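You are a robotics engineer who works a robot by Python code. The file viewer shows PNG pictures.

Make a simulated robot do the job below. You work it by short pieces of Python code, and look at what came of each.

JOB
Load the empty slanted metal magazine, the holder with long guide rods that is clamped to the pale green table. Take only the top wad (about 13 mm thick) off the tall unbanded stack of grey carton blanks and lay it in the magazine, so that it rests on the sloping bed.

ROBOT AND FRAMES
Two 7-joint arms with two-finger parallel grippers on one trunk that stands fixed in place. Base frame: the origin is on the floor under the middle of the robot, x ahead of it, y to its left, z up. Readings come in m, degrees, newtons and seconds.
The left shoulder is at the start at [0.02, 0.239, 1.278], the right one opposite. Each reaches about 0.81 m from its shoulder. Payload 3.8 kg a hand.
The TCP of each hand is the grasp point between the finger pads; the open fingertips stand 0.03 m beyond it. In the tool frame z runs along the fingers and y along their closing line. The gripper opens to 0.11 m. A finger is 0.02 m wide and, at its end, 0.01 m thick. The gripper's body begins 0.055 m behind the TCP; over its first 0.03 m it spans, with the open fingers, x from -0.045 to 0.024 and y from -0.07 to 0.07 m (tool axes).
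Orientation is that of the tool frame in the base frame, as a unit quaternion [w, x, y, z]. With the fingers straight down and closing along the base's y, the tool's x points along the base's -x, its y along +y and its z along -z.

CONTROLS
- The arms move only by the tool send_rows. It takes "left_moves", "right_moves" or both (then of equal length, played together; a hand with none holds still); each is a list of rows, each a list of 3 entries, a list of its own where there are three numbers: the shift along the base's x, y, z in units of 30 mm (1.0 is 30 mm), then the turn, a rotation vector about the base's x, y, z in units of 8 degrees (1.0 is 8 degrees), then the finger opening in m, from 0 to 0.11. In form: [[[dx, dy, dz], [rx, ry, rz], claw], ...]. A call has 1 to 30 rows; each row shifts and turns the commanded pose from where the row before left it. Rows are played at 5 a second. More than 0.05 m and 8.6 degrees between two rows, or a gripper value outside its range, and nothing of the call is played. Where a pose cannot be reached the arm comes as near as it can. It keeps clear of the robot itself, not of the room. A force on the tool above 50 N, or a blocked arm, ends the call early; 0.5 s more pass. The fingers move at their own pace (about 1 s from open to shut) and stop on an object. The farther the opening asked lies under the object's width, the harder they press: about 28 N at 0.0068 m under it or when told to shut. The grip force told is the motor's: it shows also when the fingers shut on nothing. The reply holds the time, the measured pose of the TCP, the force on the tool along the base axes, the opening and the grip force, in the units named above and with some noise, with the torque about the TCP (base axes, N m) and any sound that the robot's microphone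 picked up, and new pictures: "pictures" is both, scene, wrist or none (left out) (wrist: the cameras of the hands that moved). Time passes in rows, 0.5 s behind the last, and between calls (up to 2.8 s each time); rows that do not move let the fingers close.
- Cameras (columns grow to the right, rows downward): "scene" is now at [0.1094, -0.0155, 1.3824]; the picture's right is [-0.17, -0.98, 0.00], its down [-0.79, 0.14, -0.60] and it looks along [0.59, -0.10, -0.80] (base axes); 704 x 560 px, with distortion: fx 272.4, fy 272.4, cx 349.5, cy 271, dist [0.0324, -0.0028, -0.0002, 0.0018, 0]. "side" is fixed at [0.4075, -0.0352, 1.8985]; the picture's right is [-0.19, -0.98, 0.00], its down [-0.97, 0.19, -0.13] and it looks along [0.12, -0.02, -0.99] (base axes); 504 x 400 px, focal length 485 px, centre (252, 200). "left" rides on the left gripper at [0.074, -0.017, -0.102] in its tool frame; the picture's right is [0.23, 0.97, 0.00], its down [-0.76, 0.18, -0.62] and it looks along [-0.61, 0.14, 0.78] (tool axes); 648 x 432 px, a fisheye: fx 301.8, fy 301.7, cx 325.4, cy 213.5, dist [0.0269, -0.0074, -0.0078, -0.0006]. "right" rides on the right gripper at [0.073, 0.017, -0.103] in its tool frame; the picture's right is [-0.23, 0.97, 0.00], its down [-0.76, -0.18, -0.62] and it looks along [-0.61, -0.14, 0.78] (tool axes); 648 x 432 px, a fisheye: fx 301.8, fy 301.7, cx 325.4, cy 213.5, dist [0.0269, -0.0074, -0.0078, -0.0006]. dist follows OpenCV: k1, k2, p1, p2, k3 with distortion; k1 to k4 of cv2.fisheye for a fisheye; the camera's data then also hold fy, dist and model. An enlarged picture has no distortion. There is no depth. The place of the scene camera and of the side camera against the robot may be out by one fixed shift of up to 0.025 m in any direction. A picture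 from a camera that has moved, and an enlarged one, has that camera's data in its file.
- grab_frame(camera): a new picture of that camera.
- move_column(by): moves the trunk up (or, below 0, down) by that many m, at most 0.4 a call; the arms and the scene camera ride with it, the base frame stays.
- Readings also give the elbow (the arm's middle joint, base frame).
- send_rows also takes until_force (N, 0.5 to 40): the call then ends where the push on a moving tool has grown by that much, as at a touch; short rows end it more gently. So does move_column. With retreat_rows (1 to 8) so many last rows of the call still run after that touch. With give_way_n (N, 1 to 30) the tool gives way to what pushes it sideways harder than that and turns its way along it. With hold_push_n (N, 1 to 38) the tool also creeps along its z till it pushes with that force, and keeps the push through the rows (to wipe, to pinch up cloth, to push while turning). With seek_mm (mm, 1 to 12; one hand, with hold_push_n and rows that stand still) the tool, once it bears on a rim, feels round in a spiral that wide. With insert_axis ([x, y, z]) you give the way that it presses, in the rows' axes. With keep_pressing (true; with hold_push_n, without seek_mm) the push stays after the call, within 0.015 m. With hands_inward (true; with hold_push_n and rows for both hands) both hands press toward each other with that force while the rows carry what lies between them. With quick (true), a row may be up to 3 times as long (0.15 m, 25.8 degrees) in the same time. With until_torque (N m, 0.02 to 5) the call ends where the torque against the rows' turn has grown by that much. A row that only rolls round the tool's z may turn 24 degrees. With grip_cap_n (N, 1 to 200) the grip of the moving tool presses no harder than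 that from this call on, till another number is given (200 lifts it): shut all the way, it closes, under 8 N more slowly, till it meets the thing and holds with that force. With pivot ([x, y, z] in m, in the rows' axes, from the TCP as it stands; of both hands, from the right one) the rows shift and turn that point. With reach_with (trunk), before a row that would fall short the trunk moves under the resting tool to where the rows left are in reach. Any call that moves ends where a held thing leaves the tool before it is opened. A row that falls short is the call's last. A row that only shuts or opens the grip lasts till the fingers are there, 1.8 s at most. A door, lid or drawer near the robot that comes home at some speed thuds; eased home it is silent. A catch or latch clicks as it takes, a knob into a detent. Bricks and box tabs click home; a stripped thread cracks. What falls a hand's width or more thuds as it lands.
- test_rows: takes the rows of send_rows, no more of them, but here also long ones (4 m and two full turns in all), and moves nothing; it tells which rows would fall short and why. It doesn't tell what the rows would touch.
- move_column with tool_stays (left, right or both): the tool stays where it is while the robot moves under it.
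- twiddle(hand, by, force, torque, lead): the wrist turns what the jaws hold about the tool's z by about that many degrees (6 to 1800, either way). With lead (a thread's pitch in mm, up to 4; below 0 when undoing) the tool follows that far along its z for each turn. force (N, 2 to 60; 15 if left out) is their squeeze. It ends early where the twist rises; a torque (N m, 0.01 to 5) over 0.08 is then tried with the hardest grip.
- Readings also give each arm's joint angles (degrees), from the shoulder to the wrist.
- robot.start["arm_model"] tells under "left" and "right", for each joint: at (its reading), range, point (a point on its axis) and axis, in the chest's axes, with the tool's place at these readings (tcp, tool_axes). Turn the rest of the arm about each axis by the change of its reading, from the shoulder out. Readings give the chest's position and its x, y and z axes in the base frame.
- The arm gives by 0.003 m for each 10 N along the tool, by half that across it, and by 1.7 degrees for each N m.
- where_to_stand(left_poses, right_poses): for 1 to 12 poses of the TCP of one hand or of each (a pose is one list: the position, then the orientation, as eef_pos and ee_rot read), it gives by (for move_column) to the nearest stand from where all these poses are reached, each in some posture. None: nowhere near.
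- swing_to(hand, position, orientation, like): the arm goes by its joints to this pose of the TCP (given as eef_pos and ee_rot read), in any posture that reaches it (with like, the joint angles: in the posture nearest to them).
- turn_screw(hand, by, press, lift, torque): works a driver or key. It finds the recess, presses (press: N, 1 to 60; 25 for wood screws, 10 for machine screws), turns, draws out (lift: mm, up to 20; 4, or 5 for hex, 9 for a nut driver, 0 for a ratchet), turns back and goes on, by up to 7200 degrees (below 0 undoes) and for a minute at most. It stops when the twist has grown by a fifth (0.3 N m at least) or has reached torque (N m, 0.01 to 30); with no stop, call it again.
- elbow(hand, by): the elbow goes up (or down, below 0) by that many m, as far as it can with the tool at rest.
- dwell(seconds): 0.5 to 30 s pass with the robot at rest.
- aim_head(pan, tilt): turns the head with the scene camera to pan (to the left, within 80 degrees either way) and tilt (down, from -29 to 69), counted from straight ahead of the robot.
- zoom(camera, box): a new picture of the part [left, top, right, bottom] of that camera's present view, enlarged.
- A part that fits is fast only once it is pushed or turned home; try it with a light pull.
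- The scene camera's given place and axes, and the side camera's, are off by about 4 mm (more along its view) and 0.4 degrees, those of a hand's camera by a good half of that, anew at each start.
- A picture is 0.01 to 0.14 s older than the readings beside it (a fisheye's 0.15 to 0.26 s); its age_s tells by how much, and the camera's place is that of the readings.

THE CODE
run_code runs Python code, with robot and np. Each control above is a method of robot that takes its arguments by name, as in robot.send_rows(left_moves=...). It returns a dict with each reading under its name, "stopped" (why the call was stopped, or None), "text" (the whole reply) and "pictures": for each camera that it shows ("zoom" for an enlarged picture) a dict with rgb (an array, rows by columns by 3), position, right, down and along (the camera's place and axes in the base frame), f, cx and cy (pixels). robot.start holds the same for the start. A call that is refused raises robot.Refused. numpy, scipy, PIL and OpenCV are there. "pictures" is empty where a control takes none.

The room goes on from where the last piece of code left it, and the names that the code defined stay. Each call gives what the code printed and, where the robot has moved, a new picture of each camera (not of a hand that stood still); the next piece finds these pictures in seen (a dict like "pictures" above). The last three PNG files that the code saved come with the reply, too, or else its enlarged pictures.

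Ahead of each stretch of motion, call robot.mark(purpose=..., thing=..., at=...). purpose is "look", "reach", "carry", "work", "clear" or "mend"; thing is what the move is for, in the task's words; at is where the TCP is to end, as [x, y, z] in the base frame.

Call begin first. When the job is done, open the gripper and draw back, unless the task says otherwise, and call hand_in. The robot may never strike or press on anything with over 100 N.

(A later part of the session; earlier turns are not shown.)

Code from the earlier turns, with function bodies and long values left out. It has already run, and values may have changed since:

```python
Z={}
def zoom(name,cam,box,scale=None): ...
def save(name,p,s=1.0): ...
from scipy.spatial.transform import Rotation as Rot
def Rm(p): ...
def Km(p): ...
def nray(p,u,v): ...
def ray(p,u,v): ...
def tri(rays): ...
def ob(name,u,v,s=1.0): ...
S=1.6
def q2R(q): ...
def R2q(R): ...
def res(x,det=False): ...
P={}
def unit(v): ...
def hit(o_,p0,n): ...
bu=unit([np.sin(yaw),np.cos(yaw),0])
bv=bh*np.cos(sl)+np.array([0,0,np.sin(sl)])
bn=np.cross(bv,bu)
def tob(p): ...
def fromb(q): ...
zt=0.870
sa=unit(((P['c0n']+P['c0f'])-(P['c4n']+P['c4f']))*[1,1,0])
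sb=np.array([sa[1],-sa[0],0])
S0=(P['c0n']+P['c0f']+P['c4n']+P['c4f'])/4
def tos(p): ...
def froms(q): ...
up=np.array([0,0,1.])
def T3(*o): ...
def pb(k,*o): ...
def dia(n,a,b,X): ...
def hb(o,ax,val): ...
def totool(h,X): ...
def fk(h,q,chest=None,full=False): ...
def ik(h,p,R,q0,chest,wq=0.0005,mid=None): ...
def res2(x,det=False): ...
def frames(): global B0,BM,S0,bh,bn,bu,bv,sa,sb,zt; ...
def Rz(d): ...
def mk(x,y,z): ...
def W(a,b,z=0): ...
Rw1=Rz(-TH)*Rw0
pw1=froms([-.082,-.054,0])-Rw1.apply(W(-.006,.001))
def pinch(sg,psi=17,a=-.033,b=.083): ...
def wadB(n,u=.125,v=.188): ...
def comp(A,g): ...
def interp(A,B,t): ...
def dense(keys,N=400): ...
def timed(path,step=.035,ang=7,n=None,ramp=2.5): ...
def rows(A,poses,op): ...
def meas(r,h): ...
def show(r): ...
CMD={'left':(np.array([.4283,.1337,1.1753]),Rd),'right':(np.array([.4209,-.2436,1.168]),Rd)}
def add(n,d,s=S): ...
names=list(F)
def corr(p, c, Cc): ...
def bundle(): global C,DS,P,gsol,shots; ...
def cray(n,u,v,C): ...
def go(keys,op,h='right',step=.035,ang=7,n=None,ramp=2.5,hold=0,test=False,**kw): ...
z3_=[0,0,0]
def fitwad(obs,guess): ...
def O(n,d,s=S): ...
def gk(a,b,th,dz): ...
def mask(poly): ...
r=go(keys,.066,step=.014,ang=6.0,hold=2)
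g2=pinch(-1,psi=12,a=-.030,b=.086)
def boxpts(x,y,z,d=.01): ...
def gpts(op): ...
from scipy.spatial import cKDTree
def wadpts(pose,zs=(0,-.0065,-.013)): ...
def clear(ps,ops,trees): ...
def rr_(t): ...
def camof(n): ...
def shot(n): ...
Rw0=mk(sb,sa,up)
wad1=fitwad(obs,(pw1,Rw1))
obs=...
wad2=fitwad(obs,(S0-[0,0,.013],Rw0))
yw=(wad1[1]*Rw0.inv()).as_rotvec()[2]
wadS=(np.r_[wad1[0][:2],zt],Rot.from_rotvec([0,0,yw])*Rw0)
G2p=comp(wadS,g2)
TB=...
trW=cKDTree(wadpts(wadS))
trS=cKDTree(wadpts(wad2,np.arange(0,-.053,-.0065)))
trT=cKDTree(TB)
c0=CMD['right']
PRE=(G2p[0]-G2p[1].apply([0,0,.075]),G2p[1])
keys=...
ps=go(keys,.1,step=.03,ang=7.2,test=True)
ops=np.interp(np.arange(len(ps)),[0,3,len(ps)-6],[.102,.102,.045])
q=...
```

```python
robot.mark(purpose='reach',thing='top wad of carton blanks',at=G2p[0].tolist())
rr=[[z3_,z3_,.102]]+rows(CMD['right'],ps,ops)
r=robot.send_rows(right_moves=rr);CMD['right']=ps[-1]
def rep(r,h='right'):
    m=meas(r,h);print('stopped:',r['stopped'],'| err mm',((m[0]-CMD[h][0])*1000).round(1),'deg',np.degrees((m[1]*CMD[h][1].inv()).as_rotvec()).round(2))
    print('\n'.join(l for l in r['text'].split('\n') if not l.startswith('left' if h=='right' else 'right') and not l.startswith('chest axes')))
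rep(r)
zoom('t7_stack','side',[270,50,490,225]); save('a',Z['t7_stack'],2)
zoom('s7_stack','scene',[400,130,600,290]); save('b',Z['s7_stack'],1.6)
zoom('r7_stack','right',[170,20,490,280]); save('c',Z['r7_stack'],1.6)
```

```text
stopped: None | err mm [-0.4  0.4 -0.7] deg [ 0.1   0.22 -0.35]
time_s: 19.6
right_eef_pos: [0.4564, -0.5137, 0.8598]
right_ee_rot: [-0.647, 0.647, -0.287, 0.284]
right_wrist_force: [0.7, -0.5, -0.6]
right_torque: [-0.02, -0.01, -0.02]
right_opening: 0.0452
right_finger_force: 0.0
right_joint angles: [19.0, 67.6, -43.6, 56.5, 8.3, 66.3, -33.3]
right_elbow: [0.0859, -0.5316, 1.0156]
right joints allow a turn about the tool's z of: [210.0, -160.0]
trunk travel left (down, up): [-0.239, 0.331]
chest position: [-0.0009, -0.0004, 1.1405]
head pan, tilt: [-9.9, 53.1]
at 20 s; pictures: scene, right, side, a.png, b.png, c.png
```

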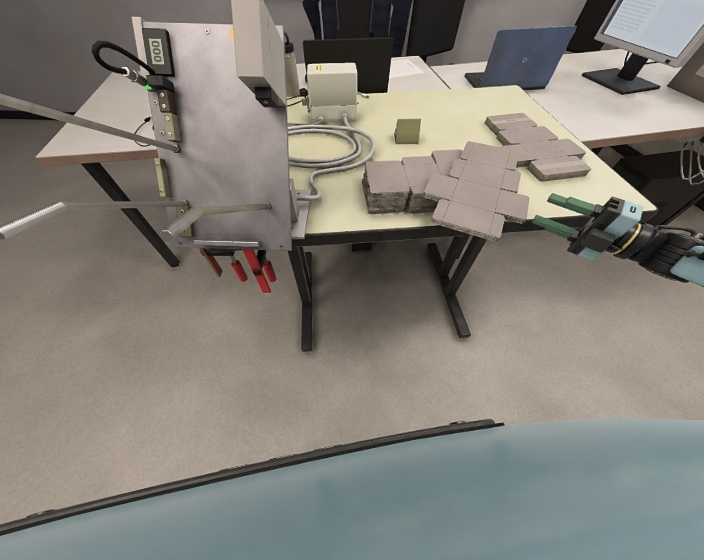

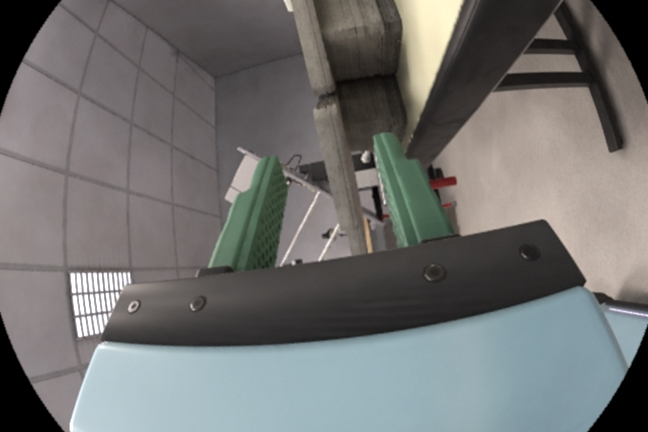

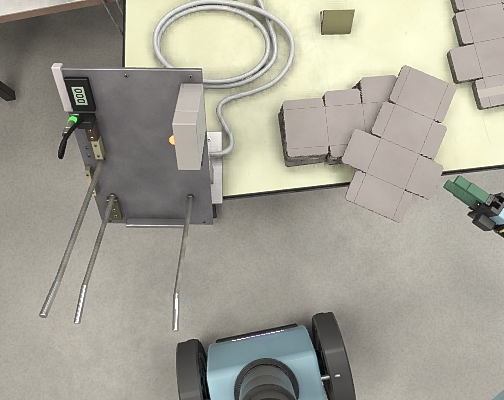

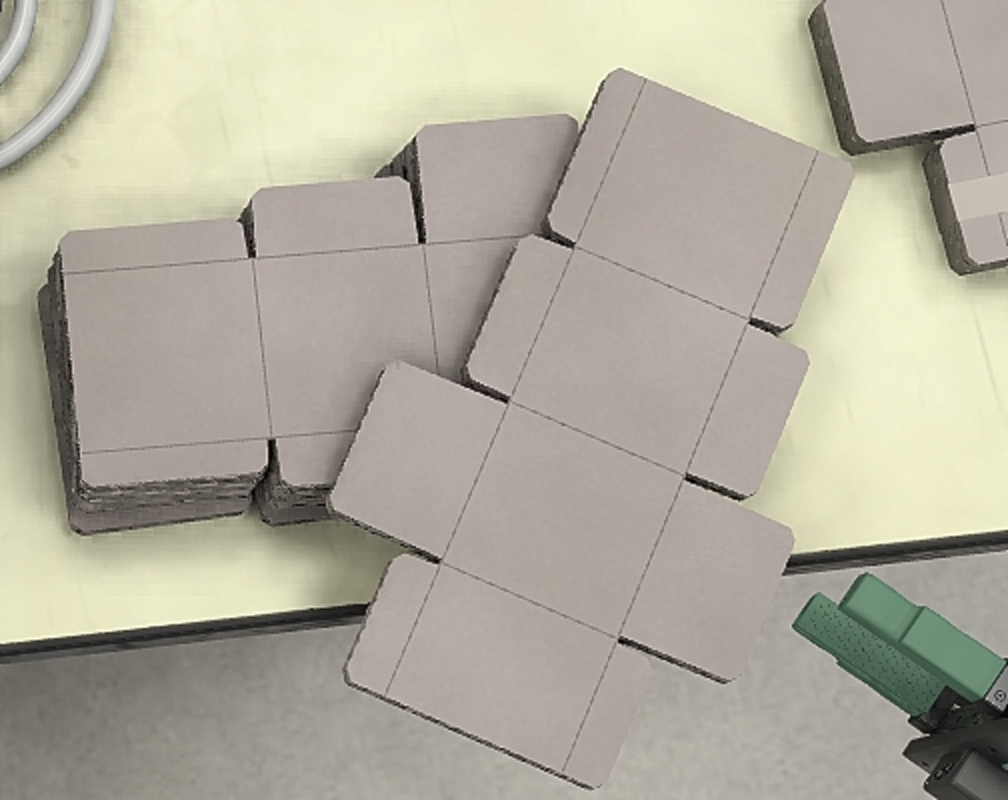

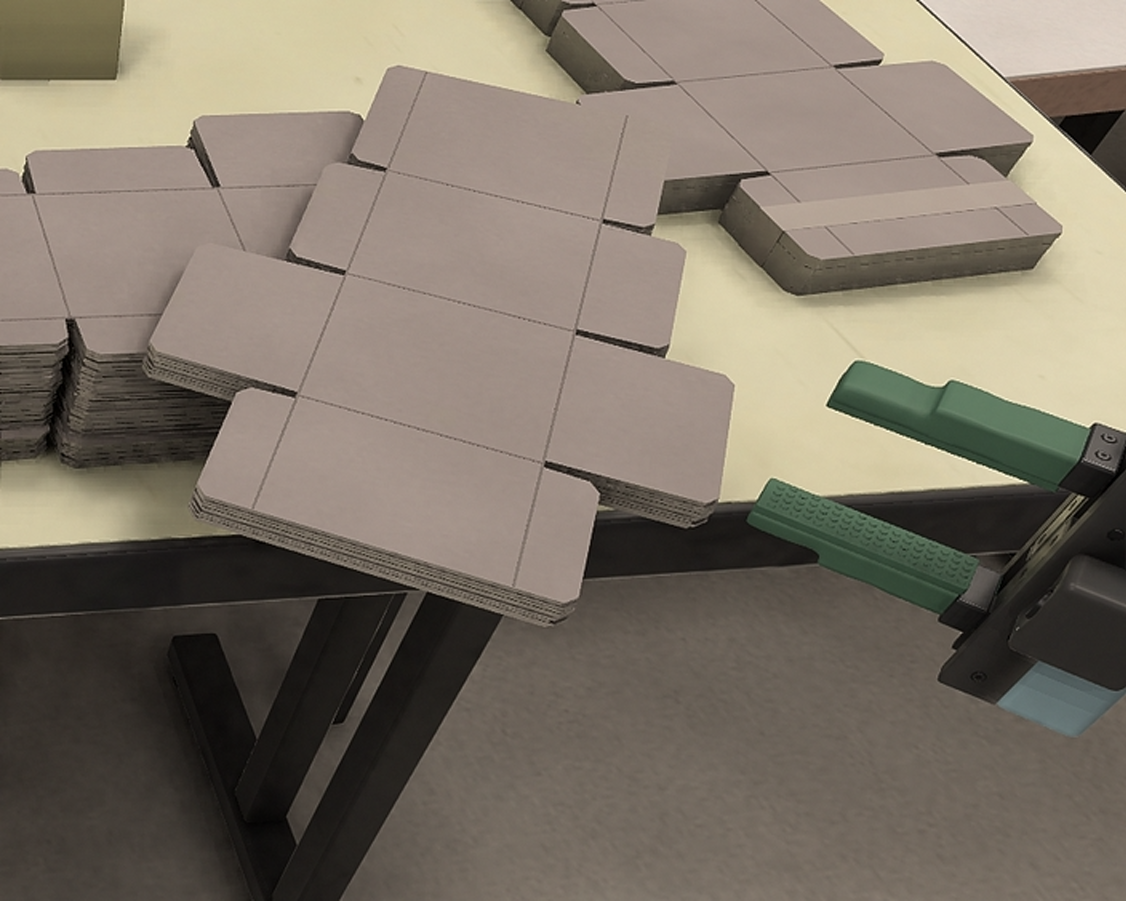

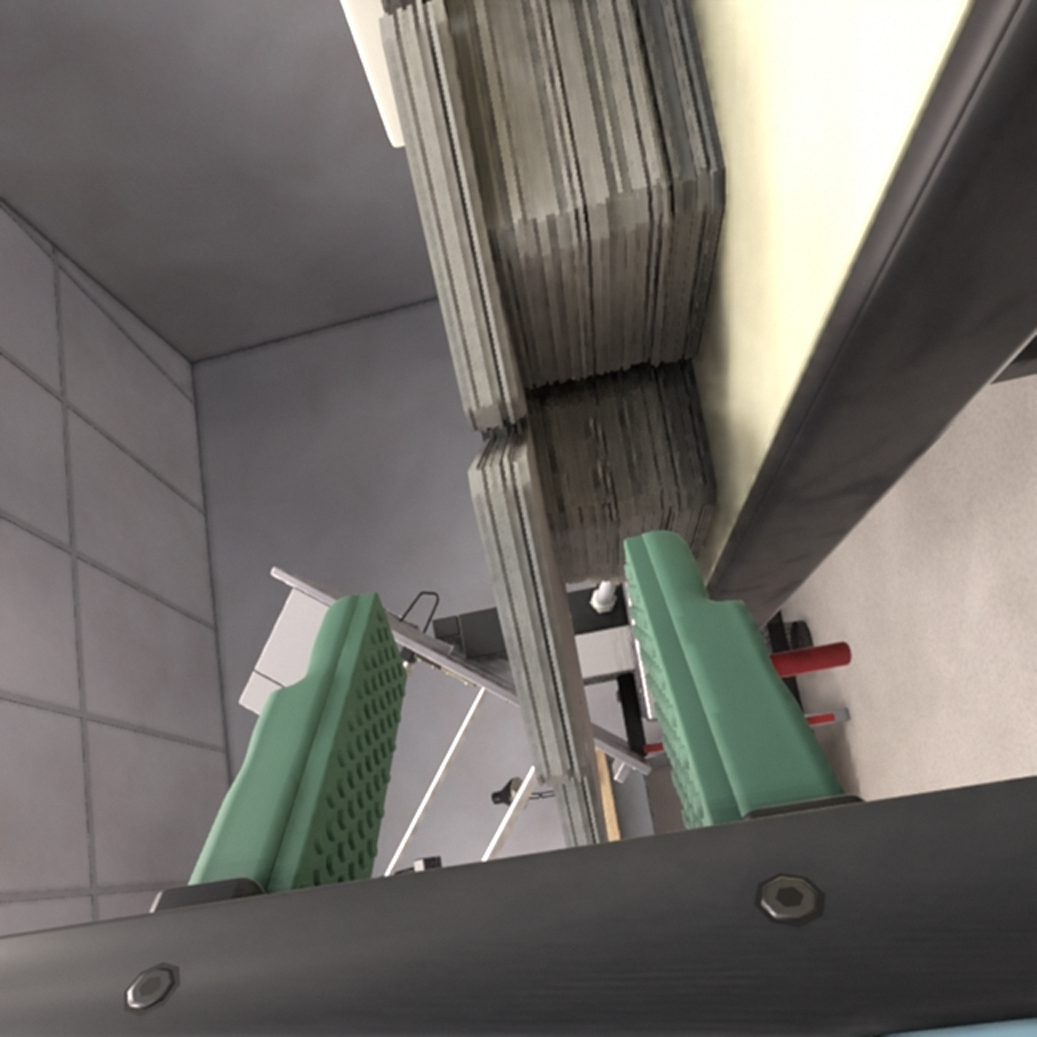

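```python
R7=r
obs=O('s7_stack',dict(c4n=(254,509),c4f=(514,586),c3n=(298,397),c3f=(545,463),c2n=(346,274),c2f=(576,331),c1n=(386,171),c1f=(603,221),c0f=(627,116),c0n=(427,71)))+O('t7_stack',dict(c0n=(645,78),c0f=(819,150),c1n=(574,246),c1f=(749,319),c2n=(510,401),c2f=(686,475),c4n=(385,699),c4f=(563,773),c3n=(442,563),c3f=(619,638)),2)
wad1=fitwad(obs,wad1);print(tos(wad1[0])*1000,np.degrees((wad1[1]*Rw0.inv()).as_rotvec()))
hp=meas(r,'right')
def tt(X): return (hp[1].inv().apply(X-hp[0])*1000).round(1)
for nm,o in [('low tip +x',[ob('s7_stack',773,478,S),ob('r7_stack',624,541,S),ob('t7_stack',817,592,2)]),('low tip -x',[ob('s7_stack',748,516,S),ob('t7_stack',792,627,2)]),('flap top corner',[ob('s7_stack',735,385,S),ob('r7_stack',471,471,S),ob('t7_stack',795,541,2)])]:
    X,e=T3(*o);print(nm,X,tt(X),e)
for u,v in[(471,471),(500,625),(537,780),(530,482),(560,660)]:
    X=hit(ob('r7_stack',u,v,S),wad1[0]+wad1[1].apply(W(0,.105)),wad1[1].apply([1,0,0]));print(u,v,X,tt(X))
yw=(wad1[1]*Rw0.inv()).as_rotvec()[2];wadS=(np.r_[wad1[0][:2],zt],Rot.from_rotvec([0,0,yw])*Rw0)
G2p=comp(wadS,g2);print(G2p[0],tt(G2p[0]))
```

```text
res mm [0.2 0.4 0.4 0.2 0.3 0.2 0.5 0.7 0.7 0.5 0.6 0.3 0.6 0.2 0.4 0.8 1.8 0.3 0.2 0.7]
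[-84.8964 -50.6702  -0.6528] [  -0.2156   -0.1264 -119.4139]
low tip +x [ 0.4857 -0.5016  0.8372] [10.9 22.6 29.8] [0.9, 1.3, 1.1]
low tip -x [ 0.4728 -0.4872  0.8321] [-8.4 27.7 30. ] [0.2, 0.2]
flap top corner [ 0.5117 -0.4868  0.8639] [17.4 -4.3 59. ] [0.5, 1.3, 1.6]
471 471 [ 0.5129 -0.4872  0.864 ] [18.5 -4.4 59.6]
500 625 [ 0.4849 -0.4674  0.8656] [-15.   -5.8  52.3]
537 780 [ 0.4505 -0.4431  0.8655] [-56.2  -5.5  43.3]
530 482 [ 0.5089 -0.4845  0.8523] [13.8  7.4 58.5]
560 660 [ 0.4757 -0.4609  0.8536] [-26.    6.2  49.8]
[ 0.5119 -0.4632  0.8605] [ 0.1 -0.8 75. ]
at 20 s; pictures: none, as the robot has not moved
```

```python
tgt=(G2p[0]+[0,0,.0005],G2p[1])
robot.mark(purpose='reach',thing='top wad of carton blanks',at=tgt[0].tolist())
ps=timed(dense([CMD['right'],tgt]),step=.016,ramp=2)
rr=rows(CMD['right'],ps,np.linspace(.045,.034,len(ps)))+[[z3_,z3_,0.0],[z3_,z3_,0.0]]
r=robot.send_rows(right_moves=rr,pictures='none');CMD['right']=tgt;rep(r);GRIP1=meas(r,'right')
if not r['stopped'] and .008<r['right_opening']<.016 and np.linalg.norm(r['right_wrist_force'])<8:
    robot.mark(purpose='carry',thing='top wad of carton blanks',at=comp(wadB(.015),g2)[0].tolist())
    r=go([(tgt[0]+[-.002,.002,.025],tgt[1]),(tgt[0]+[-.015,.02,.07],tgt[1])],0.0,step=.02,ramp=2,hold=2)
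zoom('t8_stack','side',[270,50,490,225]); save('a',Z['t8_stack'],2)
zoom('s8_stack','scene',[400,90,600,250]); save('b',Z['s8_stack'],1.6)
zoom('r8_stack','right',[170,20,490,280]); save('c',Z['r8_stack'],1.6)
```

```text
stopped: None | err mm [-0.9 -1.3 -2.3] deg [ 0.04 -0.11 -0.01]
time_s: 22.3
right_eef_pos: [0.511, -0.4645, 0.8587]
right_ee_rot: [0.648, -0.647, 0.283, -0.284]
right_wrist_force: [-0.8, -0.1, 0.3]
right_mean force: [-0.18, -0.32, 0.21]
right_torque: [0.04, -0.06, 0.03]
right_opening: 0.013
right_finger_force: 27.9
right_joint angles: [27.3, 60.9, -45.6, 56.8, 2.1, 58.7, -30.5]
right_elbow: [0.1198, -0.5088, 0.9947]
right joints allow a turn about the tool's z of: [220.0, -160.0]
trunk travel left (down, up): [-0.239, 0.331]
chest position: [-0.0008, -0.0005, 1.1405]
head pan, tilt: [-9.9, 53.1]
8 rows; stopped: None | pos [ 0.4962 -0.4438  0.9274] err mm [-0.7 -0.6 -3.6] deg [-0.09  0.39 -0.08]
time_s: 24.0
right_eef_pos: [0.4962, -0.4438, 0.9274]
right_ee_rot: [-0.646, 0.649, -0.286, 0.282]
right_wrist_force: [0.2, -0.1, -5.2]
right_mean force: [-0.22, 0.23, -4.87]
right_torque: [-0.29, 0.32, 0.04]
right_opening: 0.013
right_finger_force: 28.0
right_joint angles: [23.1, 73.5, -44.1, 77.9, 10.1, 47.3, -30.7]
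right_elbow: [0.0857, -0.542, 1.0476]
right joints allow a turn about the tool's z of: [210.0, -180.0]
trunk travel left (down, up): [-0.239, 0.331]
chest position: [0.0001, -0.0004, 1.1421]
head pan, tilt: [-9.9, 53.1]
at 24 s; pictures: scene, right, side, a.png, b.png, c.png
```

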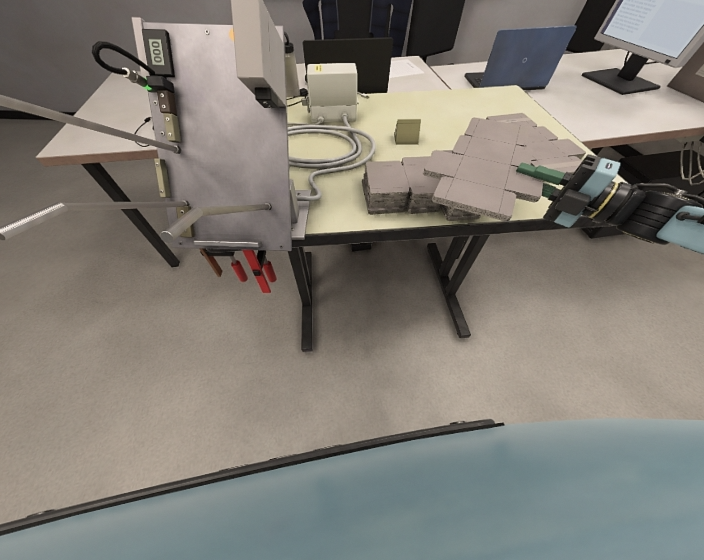

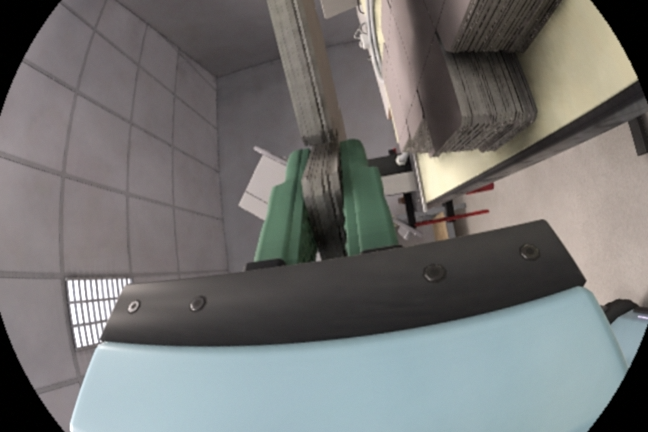

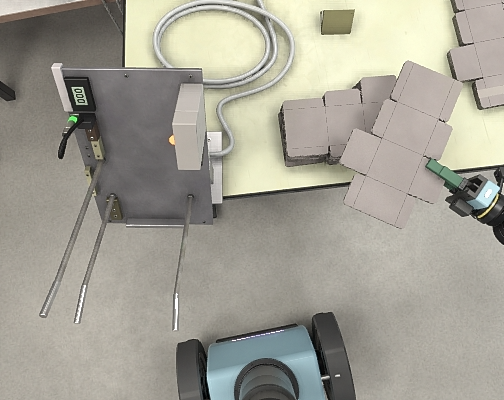

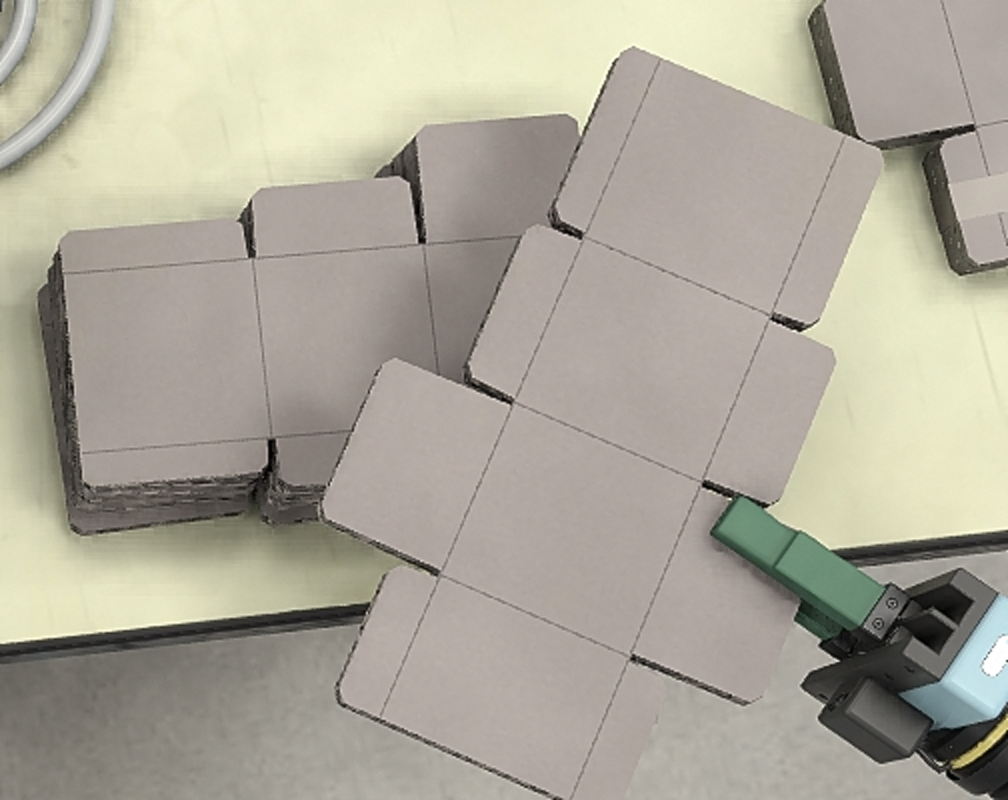

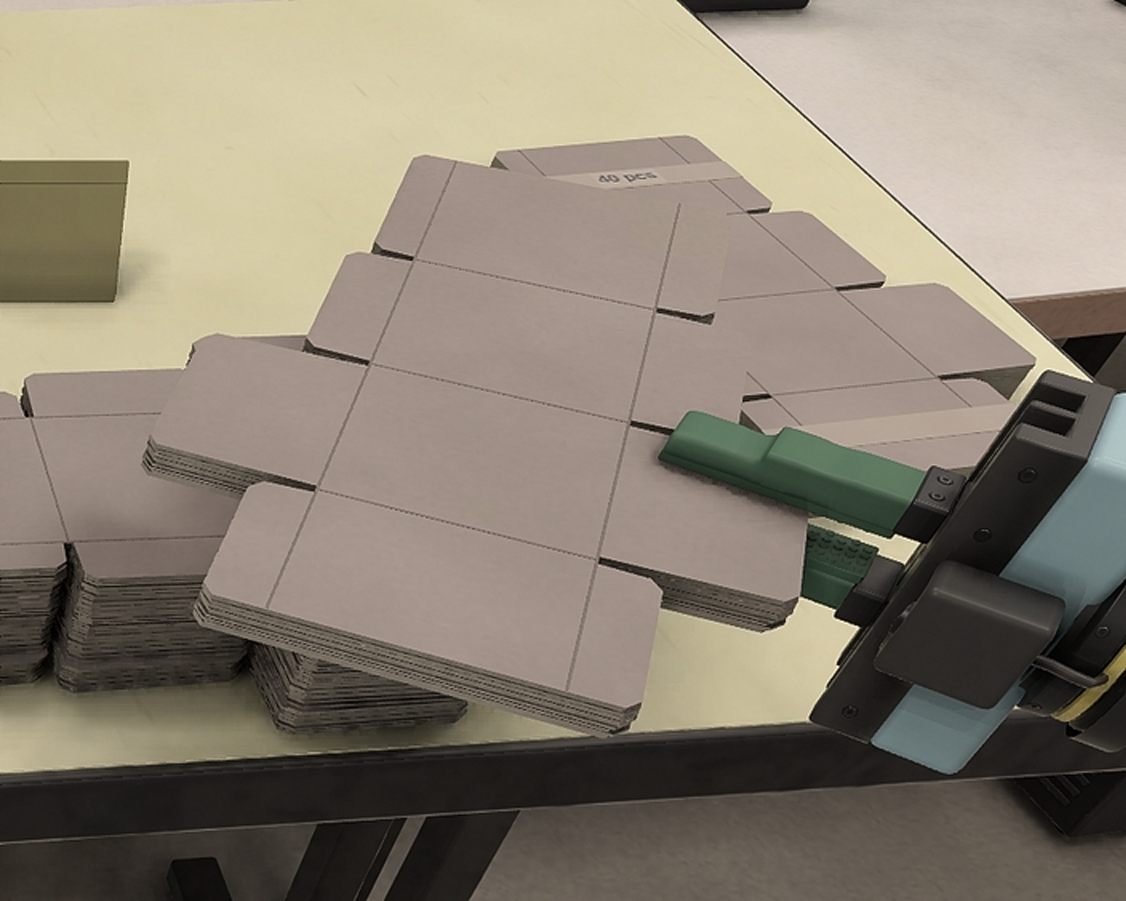

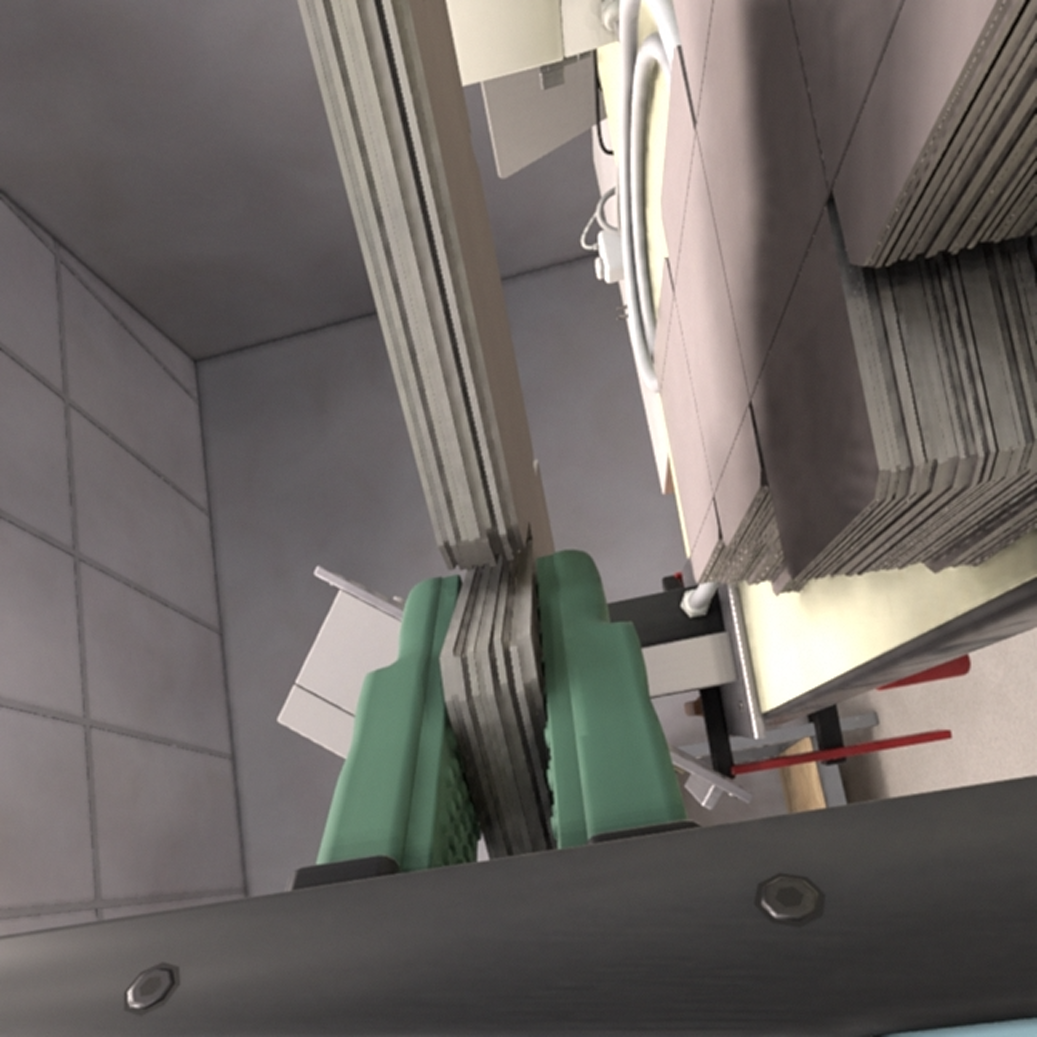

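```python
R8=r;hp=meas(r,'right')
obs=O('s8_stack',dict(c4n=(268,609),c4f=(567,692),c3n=(317,488),c3f=(599,559),c2n=(370,364),c2f=(629,422),c1n=(415,260),c1f=(656,310),c0f=(680,204),c0n=(457,161)))+O('t8_stack',dict(c0n=(661,58),c0f=(843,138),c1n=(584,237),c1f=(770,316),c2n=(514,403),c2f=(703,483),c4n=(381,718),c3n=(440,575),c3f=(630,658)),2)
def inv(g): return -g[1].inv().apply(g[0]),g[1].inv()
wad3=fitwad(obs,comp(hp,inv(g2)));gm=comp(inv(wad3),hp)
print('TCP in wad (b,a,z)',gm[0]*1000,'rot vs plan',np.degrees((gm[1]*g2[1].inv()).as_rotvec()),'wad tilt',np.degrees((wadS[1].inv()*wad3[1]).as_rotvec()))
RwB=mk(-bu,bv,bn)
def wadB(n,u=.122,v=.190): return fromb([u,v,n+.013]),RwB
def seg(a,b,d=.002): a=np.array(a,float);b=np.array(b,float);return np.linspace(a,b,int(np.linalg.norm(b-a)/d)+2)
def bb(u,v,n,d=.004): return np.array([fromb(x) for x in boxpts(u,v,n,d)])
ROD={k:np.vstack([seg(fromb(tob(P['rod%s0'%k])*[1,1,0]),P['rod%s1'%k]),seg(P['rod%s1'%k],P['rod%s2'%k])]) for k in 'RLU'}
trRod=cKDTree(np.vstack(list(ROD.values())))
trBed=cKDTree(bb((0,.25),(0,.386),(-.006,0),.003))
trBlk=cKDTree(np.vstack([bb((0,.037),(.264,.358),(0,.123)),bb((.002,.028),(.246,.265),(.044,.084)),bb((.037,.048),(.308,.328),(.102,.122)),bb((.061,.189),(.012,.019),(0,.025)),bb((.2,.219),(.023,.084),(0,.015)),bb((.2375,.246),(.1,.17),(0,.02)),bb((.202,.215),(.2,.3),(0,.025)),bb((.196,.24),(.298,.365),(0,.02))]))
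trBody=cKDTree(np.vstack([boxpts((.05,.135),(-.2,.2),(.85,1.2),.01),boxpts((.05,.15),(-.12,.12),(1.2,1.36),.01)]))
trL=cKDTree(CMD['left'][0]+CMD['left'][1].apply(gpts(.11)))
def check(ps,g=None,op=.013):
    g=g or gm;q=np.array(r['right_joint angles'])
    for i,B in enumerate(ps):
        wp=wadpts(comp(B,inv(g)),(0,-.013));gp=B[0]+B[1].apply(gpts(op));q,e1,e2=ik('right',*B,q,1.141,wq=.002)
        d=lambda t,x,s=0:round(t.query(x)[0].min()*1000-s)
        print(i,B[0].round(3),'wad rod/blk/bed/body/left/stack',d(trRod,wp,5),d(trBlk,wp),d(trBed,wp),d(trBody,wp),d(trL,wp),d(trS,wp),'hand',d(trRod,gp,5),d(trBlk,gp),d(trBed,gp),d(trBody,gp),q.round(0),round(e1))
ENT=comp(wadB(.385,v=.188),gm);c0=CMD['right']
def rr_(t): return interp(c0,ENT,t)[1]
keys=[(np.array([.455,-.33,1.03]),rr_(.2)),(np.array([.40,-.17,1.14]),rr_(.55)),(np.array([.335,-.01,1.195]),rr_(.88)),(ENT[0]+[.003,-.03,.003],rr_(.99)),ENT]
ps=go(keys,0.,step=.034,ang=5,ramp=3,test=True);check(ps)
```

```text
res mm [0.4 0.6 0.5 0.4 0.3 0.4 0.1 0.3 0.3 0.2 0.2 1.5 0.4 0.3 0.2 0.8 0.4 0.4 0.3]
TCP in wad (b,a,z) [ 86.865  -29.8633  -8.3676] rot vs plan [-0.0968 -0.1215  0.1559] wad tilt [-0.1711 -0.1824 -0.2403]
23 right hand would fall short: row 18 (row 18: joint 4 at its end (1 is at the shoulder); short by 0.022 m and 2.0 degrees; another posture of the arm reaches the last pose; with reach_with the robot looks for a place from which the rows are in reach)
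0 [ 0.495 -0.437  0.937] wad rod/blk/bed/body/left/stack 306 276 261 298 660 80 hand 472 439 430 368 [ 22.  75. -43.  81.  11.  46. -32.] 0
1 [ 0.489 -0.424  0.95 ] wad rod/blk/bed/body/left/stack 295 262 249 286 643 93 hand 460 426 417 355 [ 21.  77. -42.  85.  14.  44. -34.] 0
2 [ 0.481 -0.402  0.969] wad rod/blk/bed/body/left/stack 277 240 230 269 618 114 hand 442 404 398 334 [ 19.  79. -40.  92.  17.  40. -38.] 0
3 [ 0.473 -0.379  0.99 ] wad rod/blk/bed/body/left/stack 258 217 212 252 591 137 hand 423 382 379 311 [ 17.  82. -39.  99.  21.  37. -42.] 0
4 [ 0.464 -0.355  1.01 ] wad rod/blk/bed/body/left/stack 238 195 197 236 565 161 hand 403 360 361 288 [ 16.  84. -37. 105.  25.  34. -47.] 0
5 [ 0.455 -0.33   1.03 ] wad rod/blk/bed/body/left/stack 218 173 187 221 538 185 hand 383 338 344 265 [ 16.  86. -35. 110.  28.  31. -51.] 0
6 [ 0.447 -0.306  1.049] wad rod/blk/bed/body/left/stack 198 155 178 209 512 209 hand 363 315 329 243 [ 16.  86. -34. 116.  31.  27. -56.] 0
7 [ 0.438 -0.281  1.068] wad rod/blk/bed/body/left/stack 178 133 171 199 486 235 hand 344 293 317 222 [ 17.  86. -32. 120.  32.  23. -58.] 0
8 [ 0.43  -0.256  1.087] wad rod/blk/bed/body/left/stack 158 113 171 190 458 260 hand 325 274 306 201 [ 19.  85. -31. 124.  31.  19. -60.] 0
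9 [ 0.421 -0.23   1.105] wad rod/blk/bed/body/left/stack 137 95 178 182 430 286 hand 305 254 299 181 [ 23.  83. -31. 128.  28.  14. -59.] 0
10 [ 0.412 -0.204  1.122] wad rod/blk/bed/body/left/stack 117 86 183 173 402 311 hand 285 236 294 161 [ 30.  80. -35. 131.  25.  10. -57.] 0
11 [ 0.403 -0.177  1.137] wad rod/blk/bed/body/left/stack 95 90 184 164 374 335 hand 264 221 291 141 [ 38.  78. -41. 135.  22.   5. -56.] 0
12 [ 0.392 -0.149  1.15 ] wad rod/blk/bed/body/left/stack 74 101 194 155 346 357 hand 243 210 291 121 [ 46.  75. -46. 137.  21.   0. -57.] 0
13 [ 0.381 -0.122  1.163] wad rod/blk/bed/body/left/stack 56 109 215 145 319 380 hand 222 203 296 102 [ 53.  71. -51. 140.  21.  -5. -59.] 0
14 [ 0.369 -0.094  1.176] wad rod/blk/bed/body/left/stack 39 128 241 135 293 402 hand 204 201 304 84 [ 59.  66. -55. 142.  21. -10. -61.] 0
15 [ 0.357 -0.066  1.186] wad rod/blk/bed/body/left/stack 31 155 271 126 268 422 hand 187 204 314 66 [ 65.  61. -59. 142.  20. -14. -62.] 4
16 [ 0.345 -0.036  1.193] wad rod/blk/bed/body/left/stack 35 182 300 117 242 440 hand 169 211 321 49 [ 70.  56. -63. 142.  17. -18. -61.] 8
17 [ 0.334 -0.006  1.195] wad rod/blk/bed/body/left/stack 43 205 325 108 217 456 hand 149 220 321 37 [ 74.  49. -67. 142.  13. -23. -61.] 9
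18 [0.321 0.024 1.193] wad rod/blk/bed/body/left/stack 51 225 347 98 193 472 hand 129 221 323 30 [ 75.  43. -69. 142.  10. -29. -62.] 9
19 [0.31  0.054 1.19 ] wad rod/blk/bed/body/left/stack 36 244 366 89 171 488 hand 113 223 326 22 [ 76.  36. -71. 142.   7. -34. -63.] 5
20 [0.303 0.083 1.188] wad rod/blk/bed/body/left/stack 20 256 378 84 148 503 hand 94 225 329 18 [ 76.  29. -73. 141.   4. -40. -64.] 0
21 [0.301 0.103 1.186] wad rod/blk/bed/body/left/stack 20 261 383 83 134 512 hand 77 227 330 17 [ 76.  25. -74. 139.   3. -41. -65.] 0
22 [0.301 0.111 1.185] wad rod/blk/bed/body/left/stack 22 262 385 82 127 516 hand 71 228 331 17 [ 76.  23. -75. 138.   3. -42. -65.] 0
at 24 s; pictures: scene, side
```

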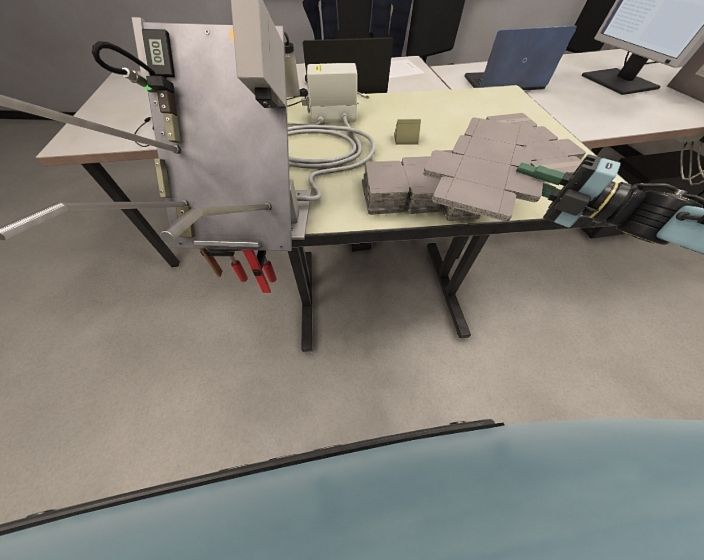

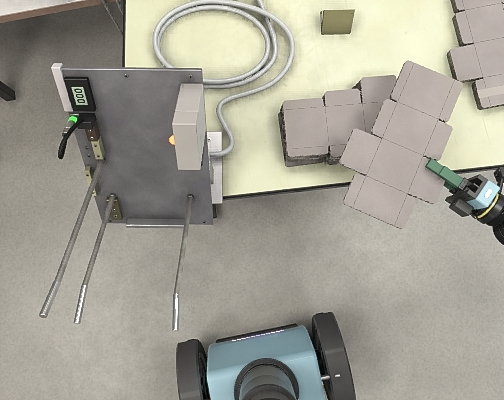

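```python
gm=(np.array([.0867,-.0299,-.007]),gm[1])
ENT=comp(wadB(.380,v=.188),gm)
keys=[(np.array([.462,-.32,1.04]),rr_(.35)),(np.array([.422,-.16,1.155]),rr_(.78)),(np.array([.372,-.02,1.208]),rr_(1.)),(np.array([.318,.066,1.196]),rr_(1.)),ENT]
ps=go(keys,0.,step=.034,ang=5,ramp=3,test=True);check(ps)
down=[comp(wadB(n_),gm) for n_ in(.3,.2,.1,.02)]
print(robot.test_rows(right_moves=rows(CMD['right'],ps+down,0.))['text'])
```

```text
23 every row is in reach
0 [ 0.495 -0.437  0.937] wad rod/blk/bed/body/left/stack 306 276 261 298 660 79 hand 472 439 429 369 [ 22.  74. -43.  80.  11.  46. -32.] 0
1 [ 0.491 -0.423  0.95 ] wad rod/blk/bed/body/left/stack 295 262 248 287 644 93 hand 459 424 416 355 [ 21.  76. -42.  84.  13.  45. -35.] 0
2 [ 0.484 -0.401  0.971] wad rod/blk/bed/body/left/stack 277 238 228 271 619 115 hand 441 402 396 335 [ 20.  78. -40.  90.  15.  42. -39.] 0
3 [ 0.478 -0.377  0.992] wad rod/blk/bed/body/left/stack 257 215 209 255 592 140 hand 421 378 376 314 [ 19.  80. -38.  96.  17.  40. -43.] 0
4 [ 0.471 -0.352  1.013] wad rod/blk/bed/body/left/stack 237 192 193 241 566 165 hand 401 355 356 293 [ 19.  81. -37. 102.  18.  37. -46.] 0
5 [ 0.464 -0.327  1.034] wad rod/blk/bed/body/left/stack 217 169 182 229 540 190 hand 381 331 338 272 [ 19.  81. -35. 106.  18.  34. -49.] 0
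6 [ 0.457 -0.302  1.054] wad rod/blk/bed/body/left/stack 197 149 172 219 510 215 hand 361 307 322 253 [ 21.  81. -34. 111.  17.  31. -50.] 0
7 [ 0.451 -0.277  1.075] wad rod/blk/bed/body/left/stack 177 125 166 212 481 241 hand 342 285 308 235 [ 23.  80. -34. 115.  15.  28. -50.] 0
8 [ 0.445 -0.251  1.095] wad rod/blk/bed/body/left/stack 157 103 168 208 453 267 hand 323 263 297 218 [ 28.  79. -35. 118.  11.  24. -49.] 0
9 [ 0.439 -0.225  1.115] wad rod/blk/bed/body/left/stack 137 85 177 203 424 291 hand 305 241 288 202 [ 34.  77. -38. 121.   6.  21. -46.] 0
10 [ 0.433 -0.199  1.133] wad rod/blk/bed/body/left/stack 117 80 188 199 396 313 hand 286 221 281 187 [ 41.  75. -42. 124.   1.  18. -43.] 0
11 [ 0.425 -0.171  1.149] wad rod/blk/bed/body/left/stack 96 89 199 194 368 333 hand 267 204 278 172 [ 49.  73. -48. 126.  -4.  14. -40.] 0
12 [ 0.417 -0.143  1.164] wad rod/blk/bed/body/left/stack 74 104 218 188 340 352 hand 248 191 278 157 [ 58.  70. -55. 128.  -8.  10. -37.] 0
13 [ 0.408 -0.114  1.179] wad rod/blk/bed/body/left/stack 56 124 243 183 312 370 hand 229 184 282 142 [ 67.  67. -63. 130. -10.   6. -36.] 0
14 [ 0.398 -0.086  1.192] wad rod/blk/bed/body/left/stack 42 150 271 176 285 387 hand 212 182 290 128 [ 76.  64. -70. 132. -11.   2. -35.] 0
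15 [ 0.388 -0.056  1.202] wad rod/blk/bed/body/left/stack 36 175 297 168 258 406 hand 197 186 295 112 [ 83.  60. -76. 133. -10.  -3. -36.] 0
16 [ 0.375 -0.026  1.208] wad rod/blk/bed/body/left/stack 33 196 319 157 231 425 hand 180 194 297 93 [ 88.  55. -80. 135.  -9.  -9. -38.] 0
17 [0.359 0.003 1.207] wad rod/blk/bed/body/left/stack 28 212 335 141 205 444 hand 160 200 302 74 [ 90.  50. -82. 137.  -8. -17. -39.] 0
18 [0.34  0.029 1.203] wad rod/blk/bed/body/left/stack 36 229 352 122 184 463 hand 141 205 311 55 [ 91.  45. -84. 139.  -7. -25. -40.] 0
19 [0.322 0.057 1.198] wad rod/blk/bed/body/left/stack 30 243 366 104 165 483 hand 122 213 320 38 [ 91.  39. -85. 140.  -7. -32. -41.] 0
20 [0.311 0.085 1.191] wad rod/blk/bed/body/left/stack 14 253 376 93 144 499 hand 96 219 325 26 [ 91.  32. -86. 140.  -8. -38. -42.] 0
21 [0.306 0.103 1.185] wad rod/blk/bed/body/left/stack 15 256 379 88 131 508 hand 78 223 327 21 [ 90.  28. -87. 138.  -9. -41. -43.] 0
22 [0.304 0.111 1.182] wad rod/blk/bed/body/left/stack 18 257 380 86 125 512 hand 70 224 327 19 [ 90.  26. -87. 138. -10. -42. -43.] 0
every row is in reach
at 24 s; pictures: scene, side
```

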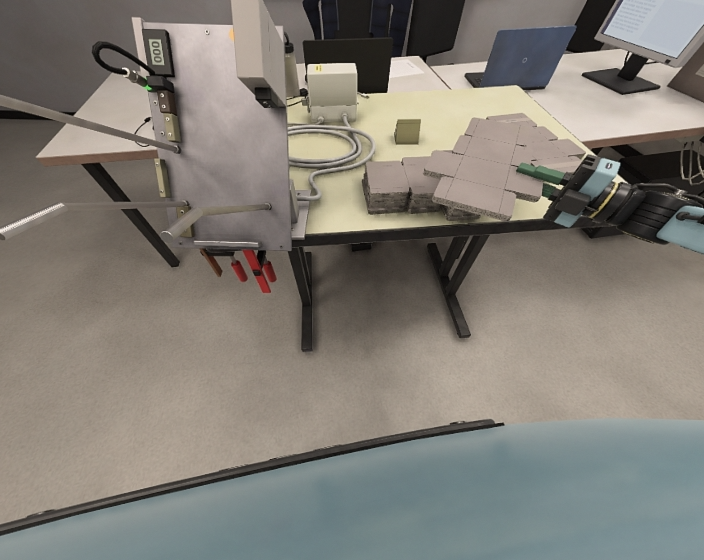

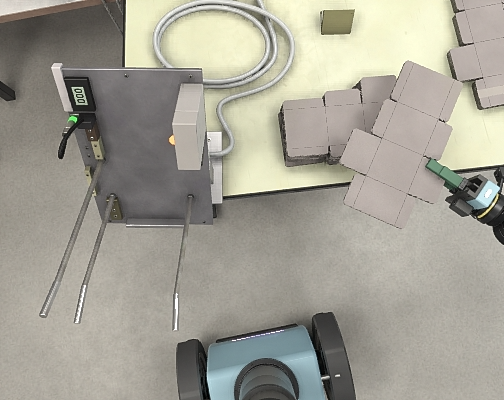

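```python
sag=np.array([0,0,.003])
keys=[(np.array([.462,-.32,1.04]),rr_(.35)),(np.array([.422,-.16,1.158]),rr_(.78)),(np.array([.369,-.02,1.212]),rr_(1.)),(np.array([.315,.064,1.201]),rr_(1.)),(ENT[0]+sag,ENT[1])]
robot.mark(purpose='carry',thing='top wad of carton blanks',at=comp(wadB(.015),gm)[0].tolist())
r=go(keys,0.,step=.031,ang=5,ramp=3,hold=2);R9=r
zoom('t9','side',[20,150,260,340]); save('a',Z['t9'],2)
zoom('s9','scene',[0,0,330,264]); save('b',Z['s9'],1.6)
zoom('l9','left',[20,0,300,200]); save('c',Z['l9'],1.6)
```

```text
27 rows; stopped: None | pos [0.3032 0.1106 1.1835] err mm [-0.4 -0.2 -1.9] deg [ 0.04 -0.01  0.15]
time_s: 30.2
right_eef_pos: [0.3032, 0.1106, 1.1835]
right_ee_rot: [-0.623, 0.625, 0.173, 0.438]
right_wrist_force: [0.3, 0.0, -5.2]
right_mean force: [0.14, 0.2, -4.55]
right_torque: [-0.37, 0.14, 0.0]
right_opening: 0.013
right_finger_force: 28.2
right_joint angles: [92.8, 26.2, -89.8, 137.7, -12.0, -42.3, -39.1]
right_elbow: [0.3215, -0.3536, 1.1549]
right joints allow a turn about the tool's z of: [240.0, -190.0]
trunk travel left (down, up): [-0.239, 0.331]
chest position: [-0.0001, -0.0001, 1.1421]
head pan, tilt: [-9.9, 53.1]
at 30 s; pictures: scene, right, side, a.png, b.png, c.png
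```

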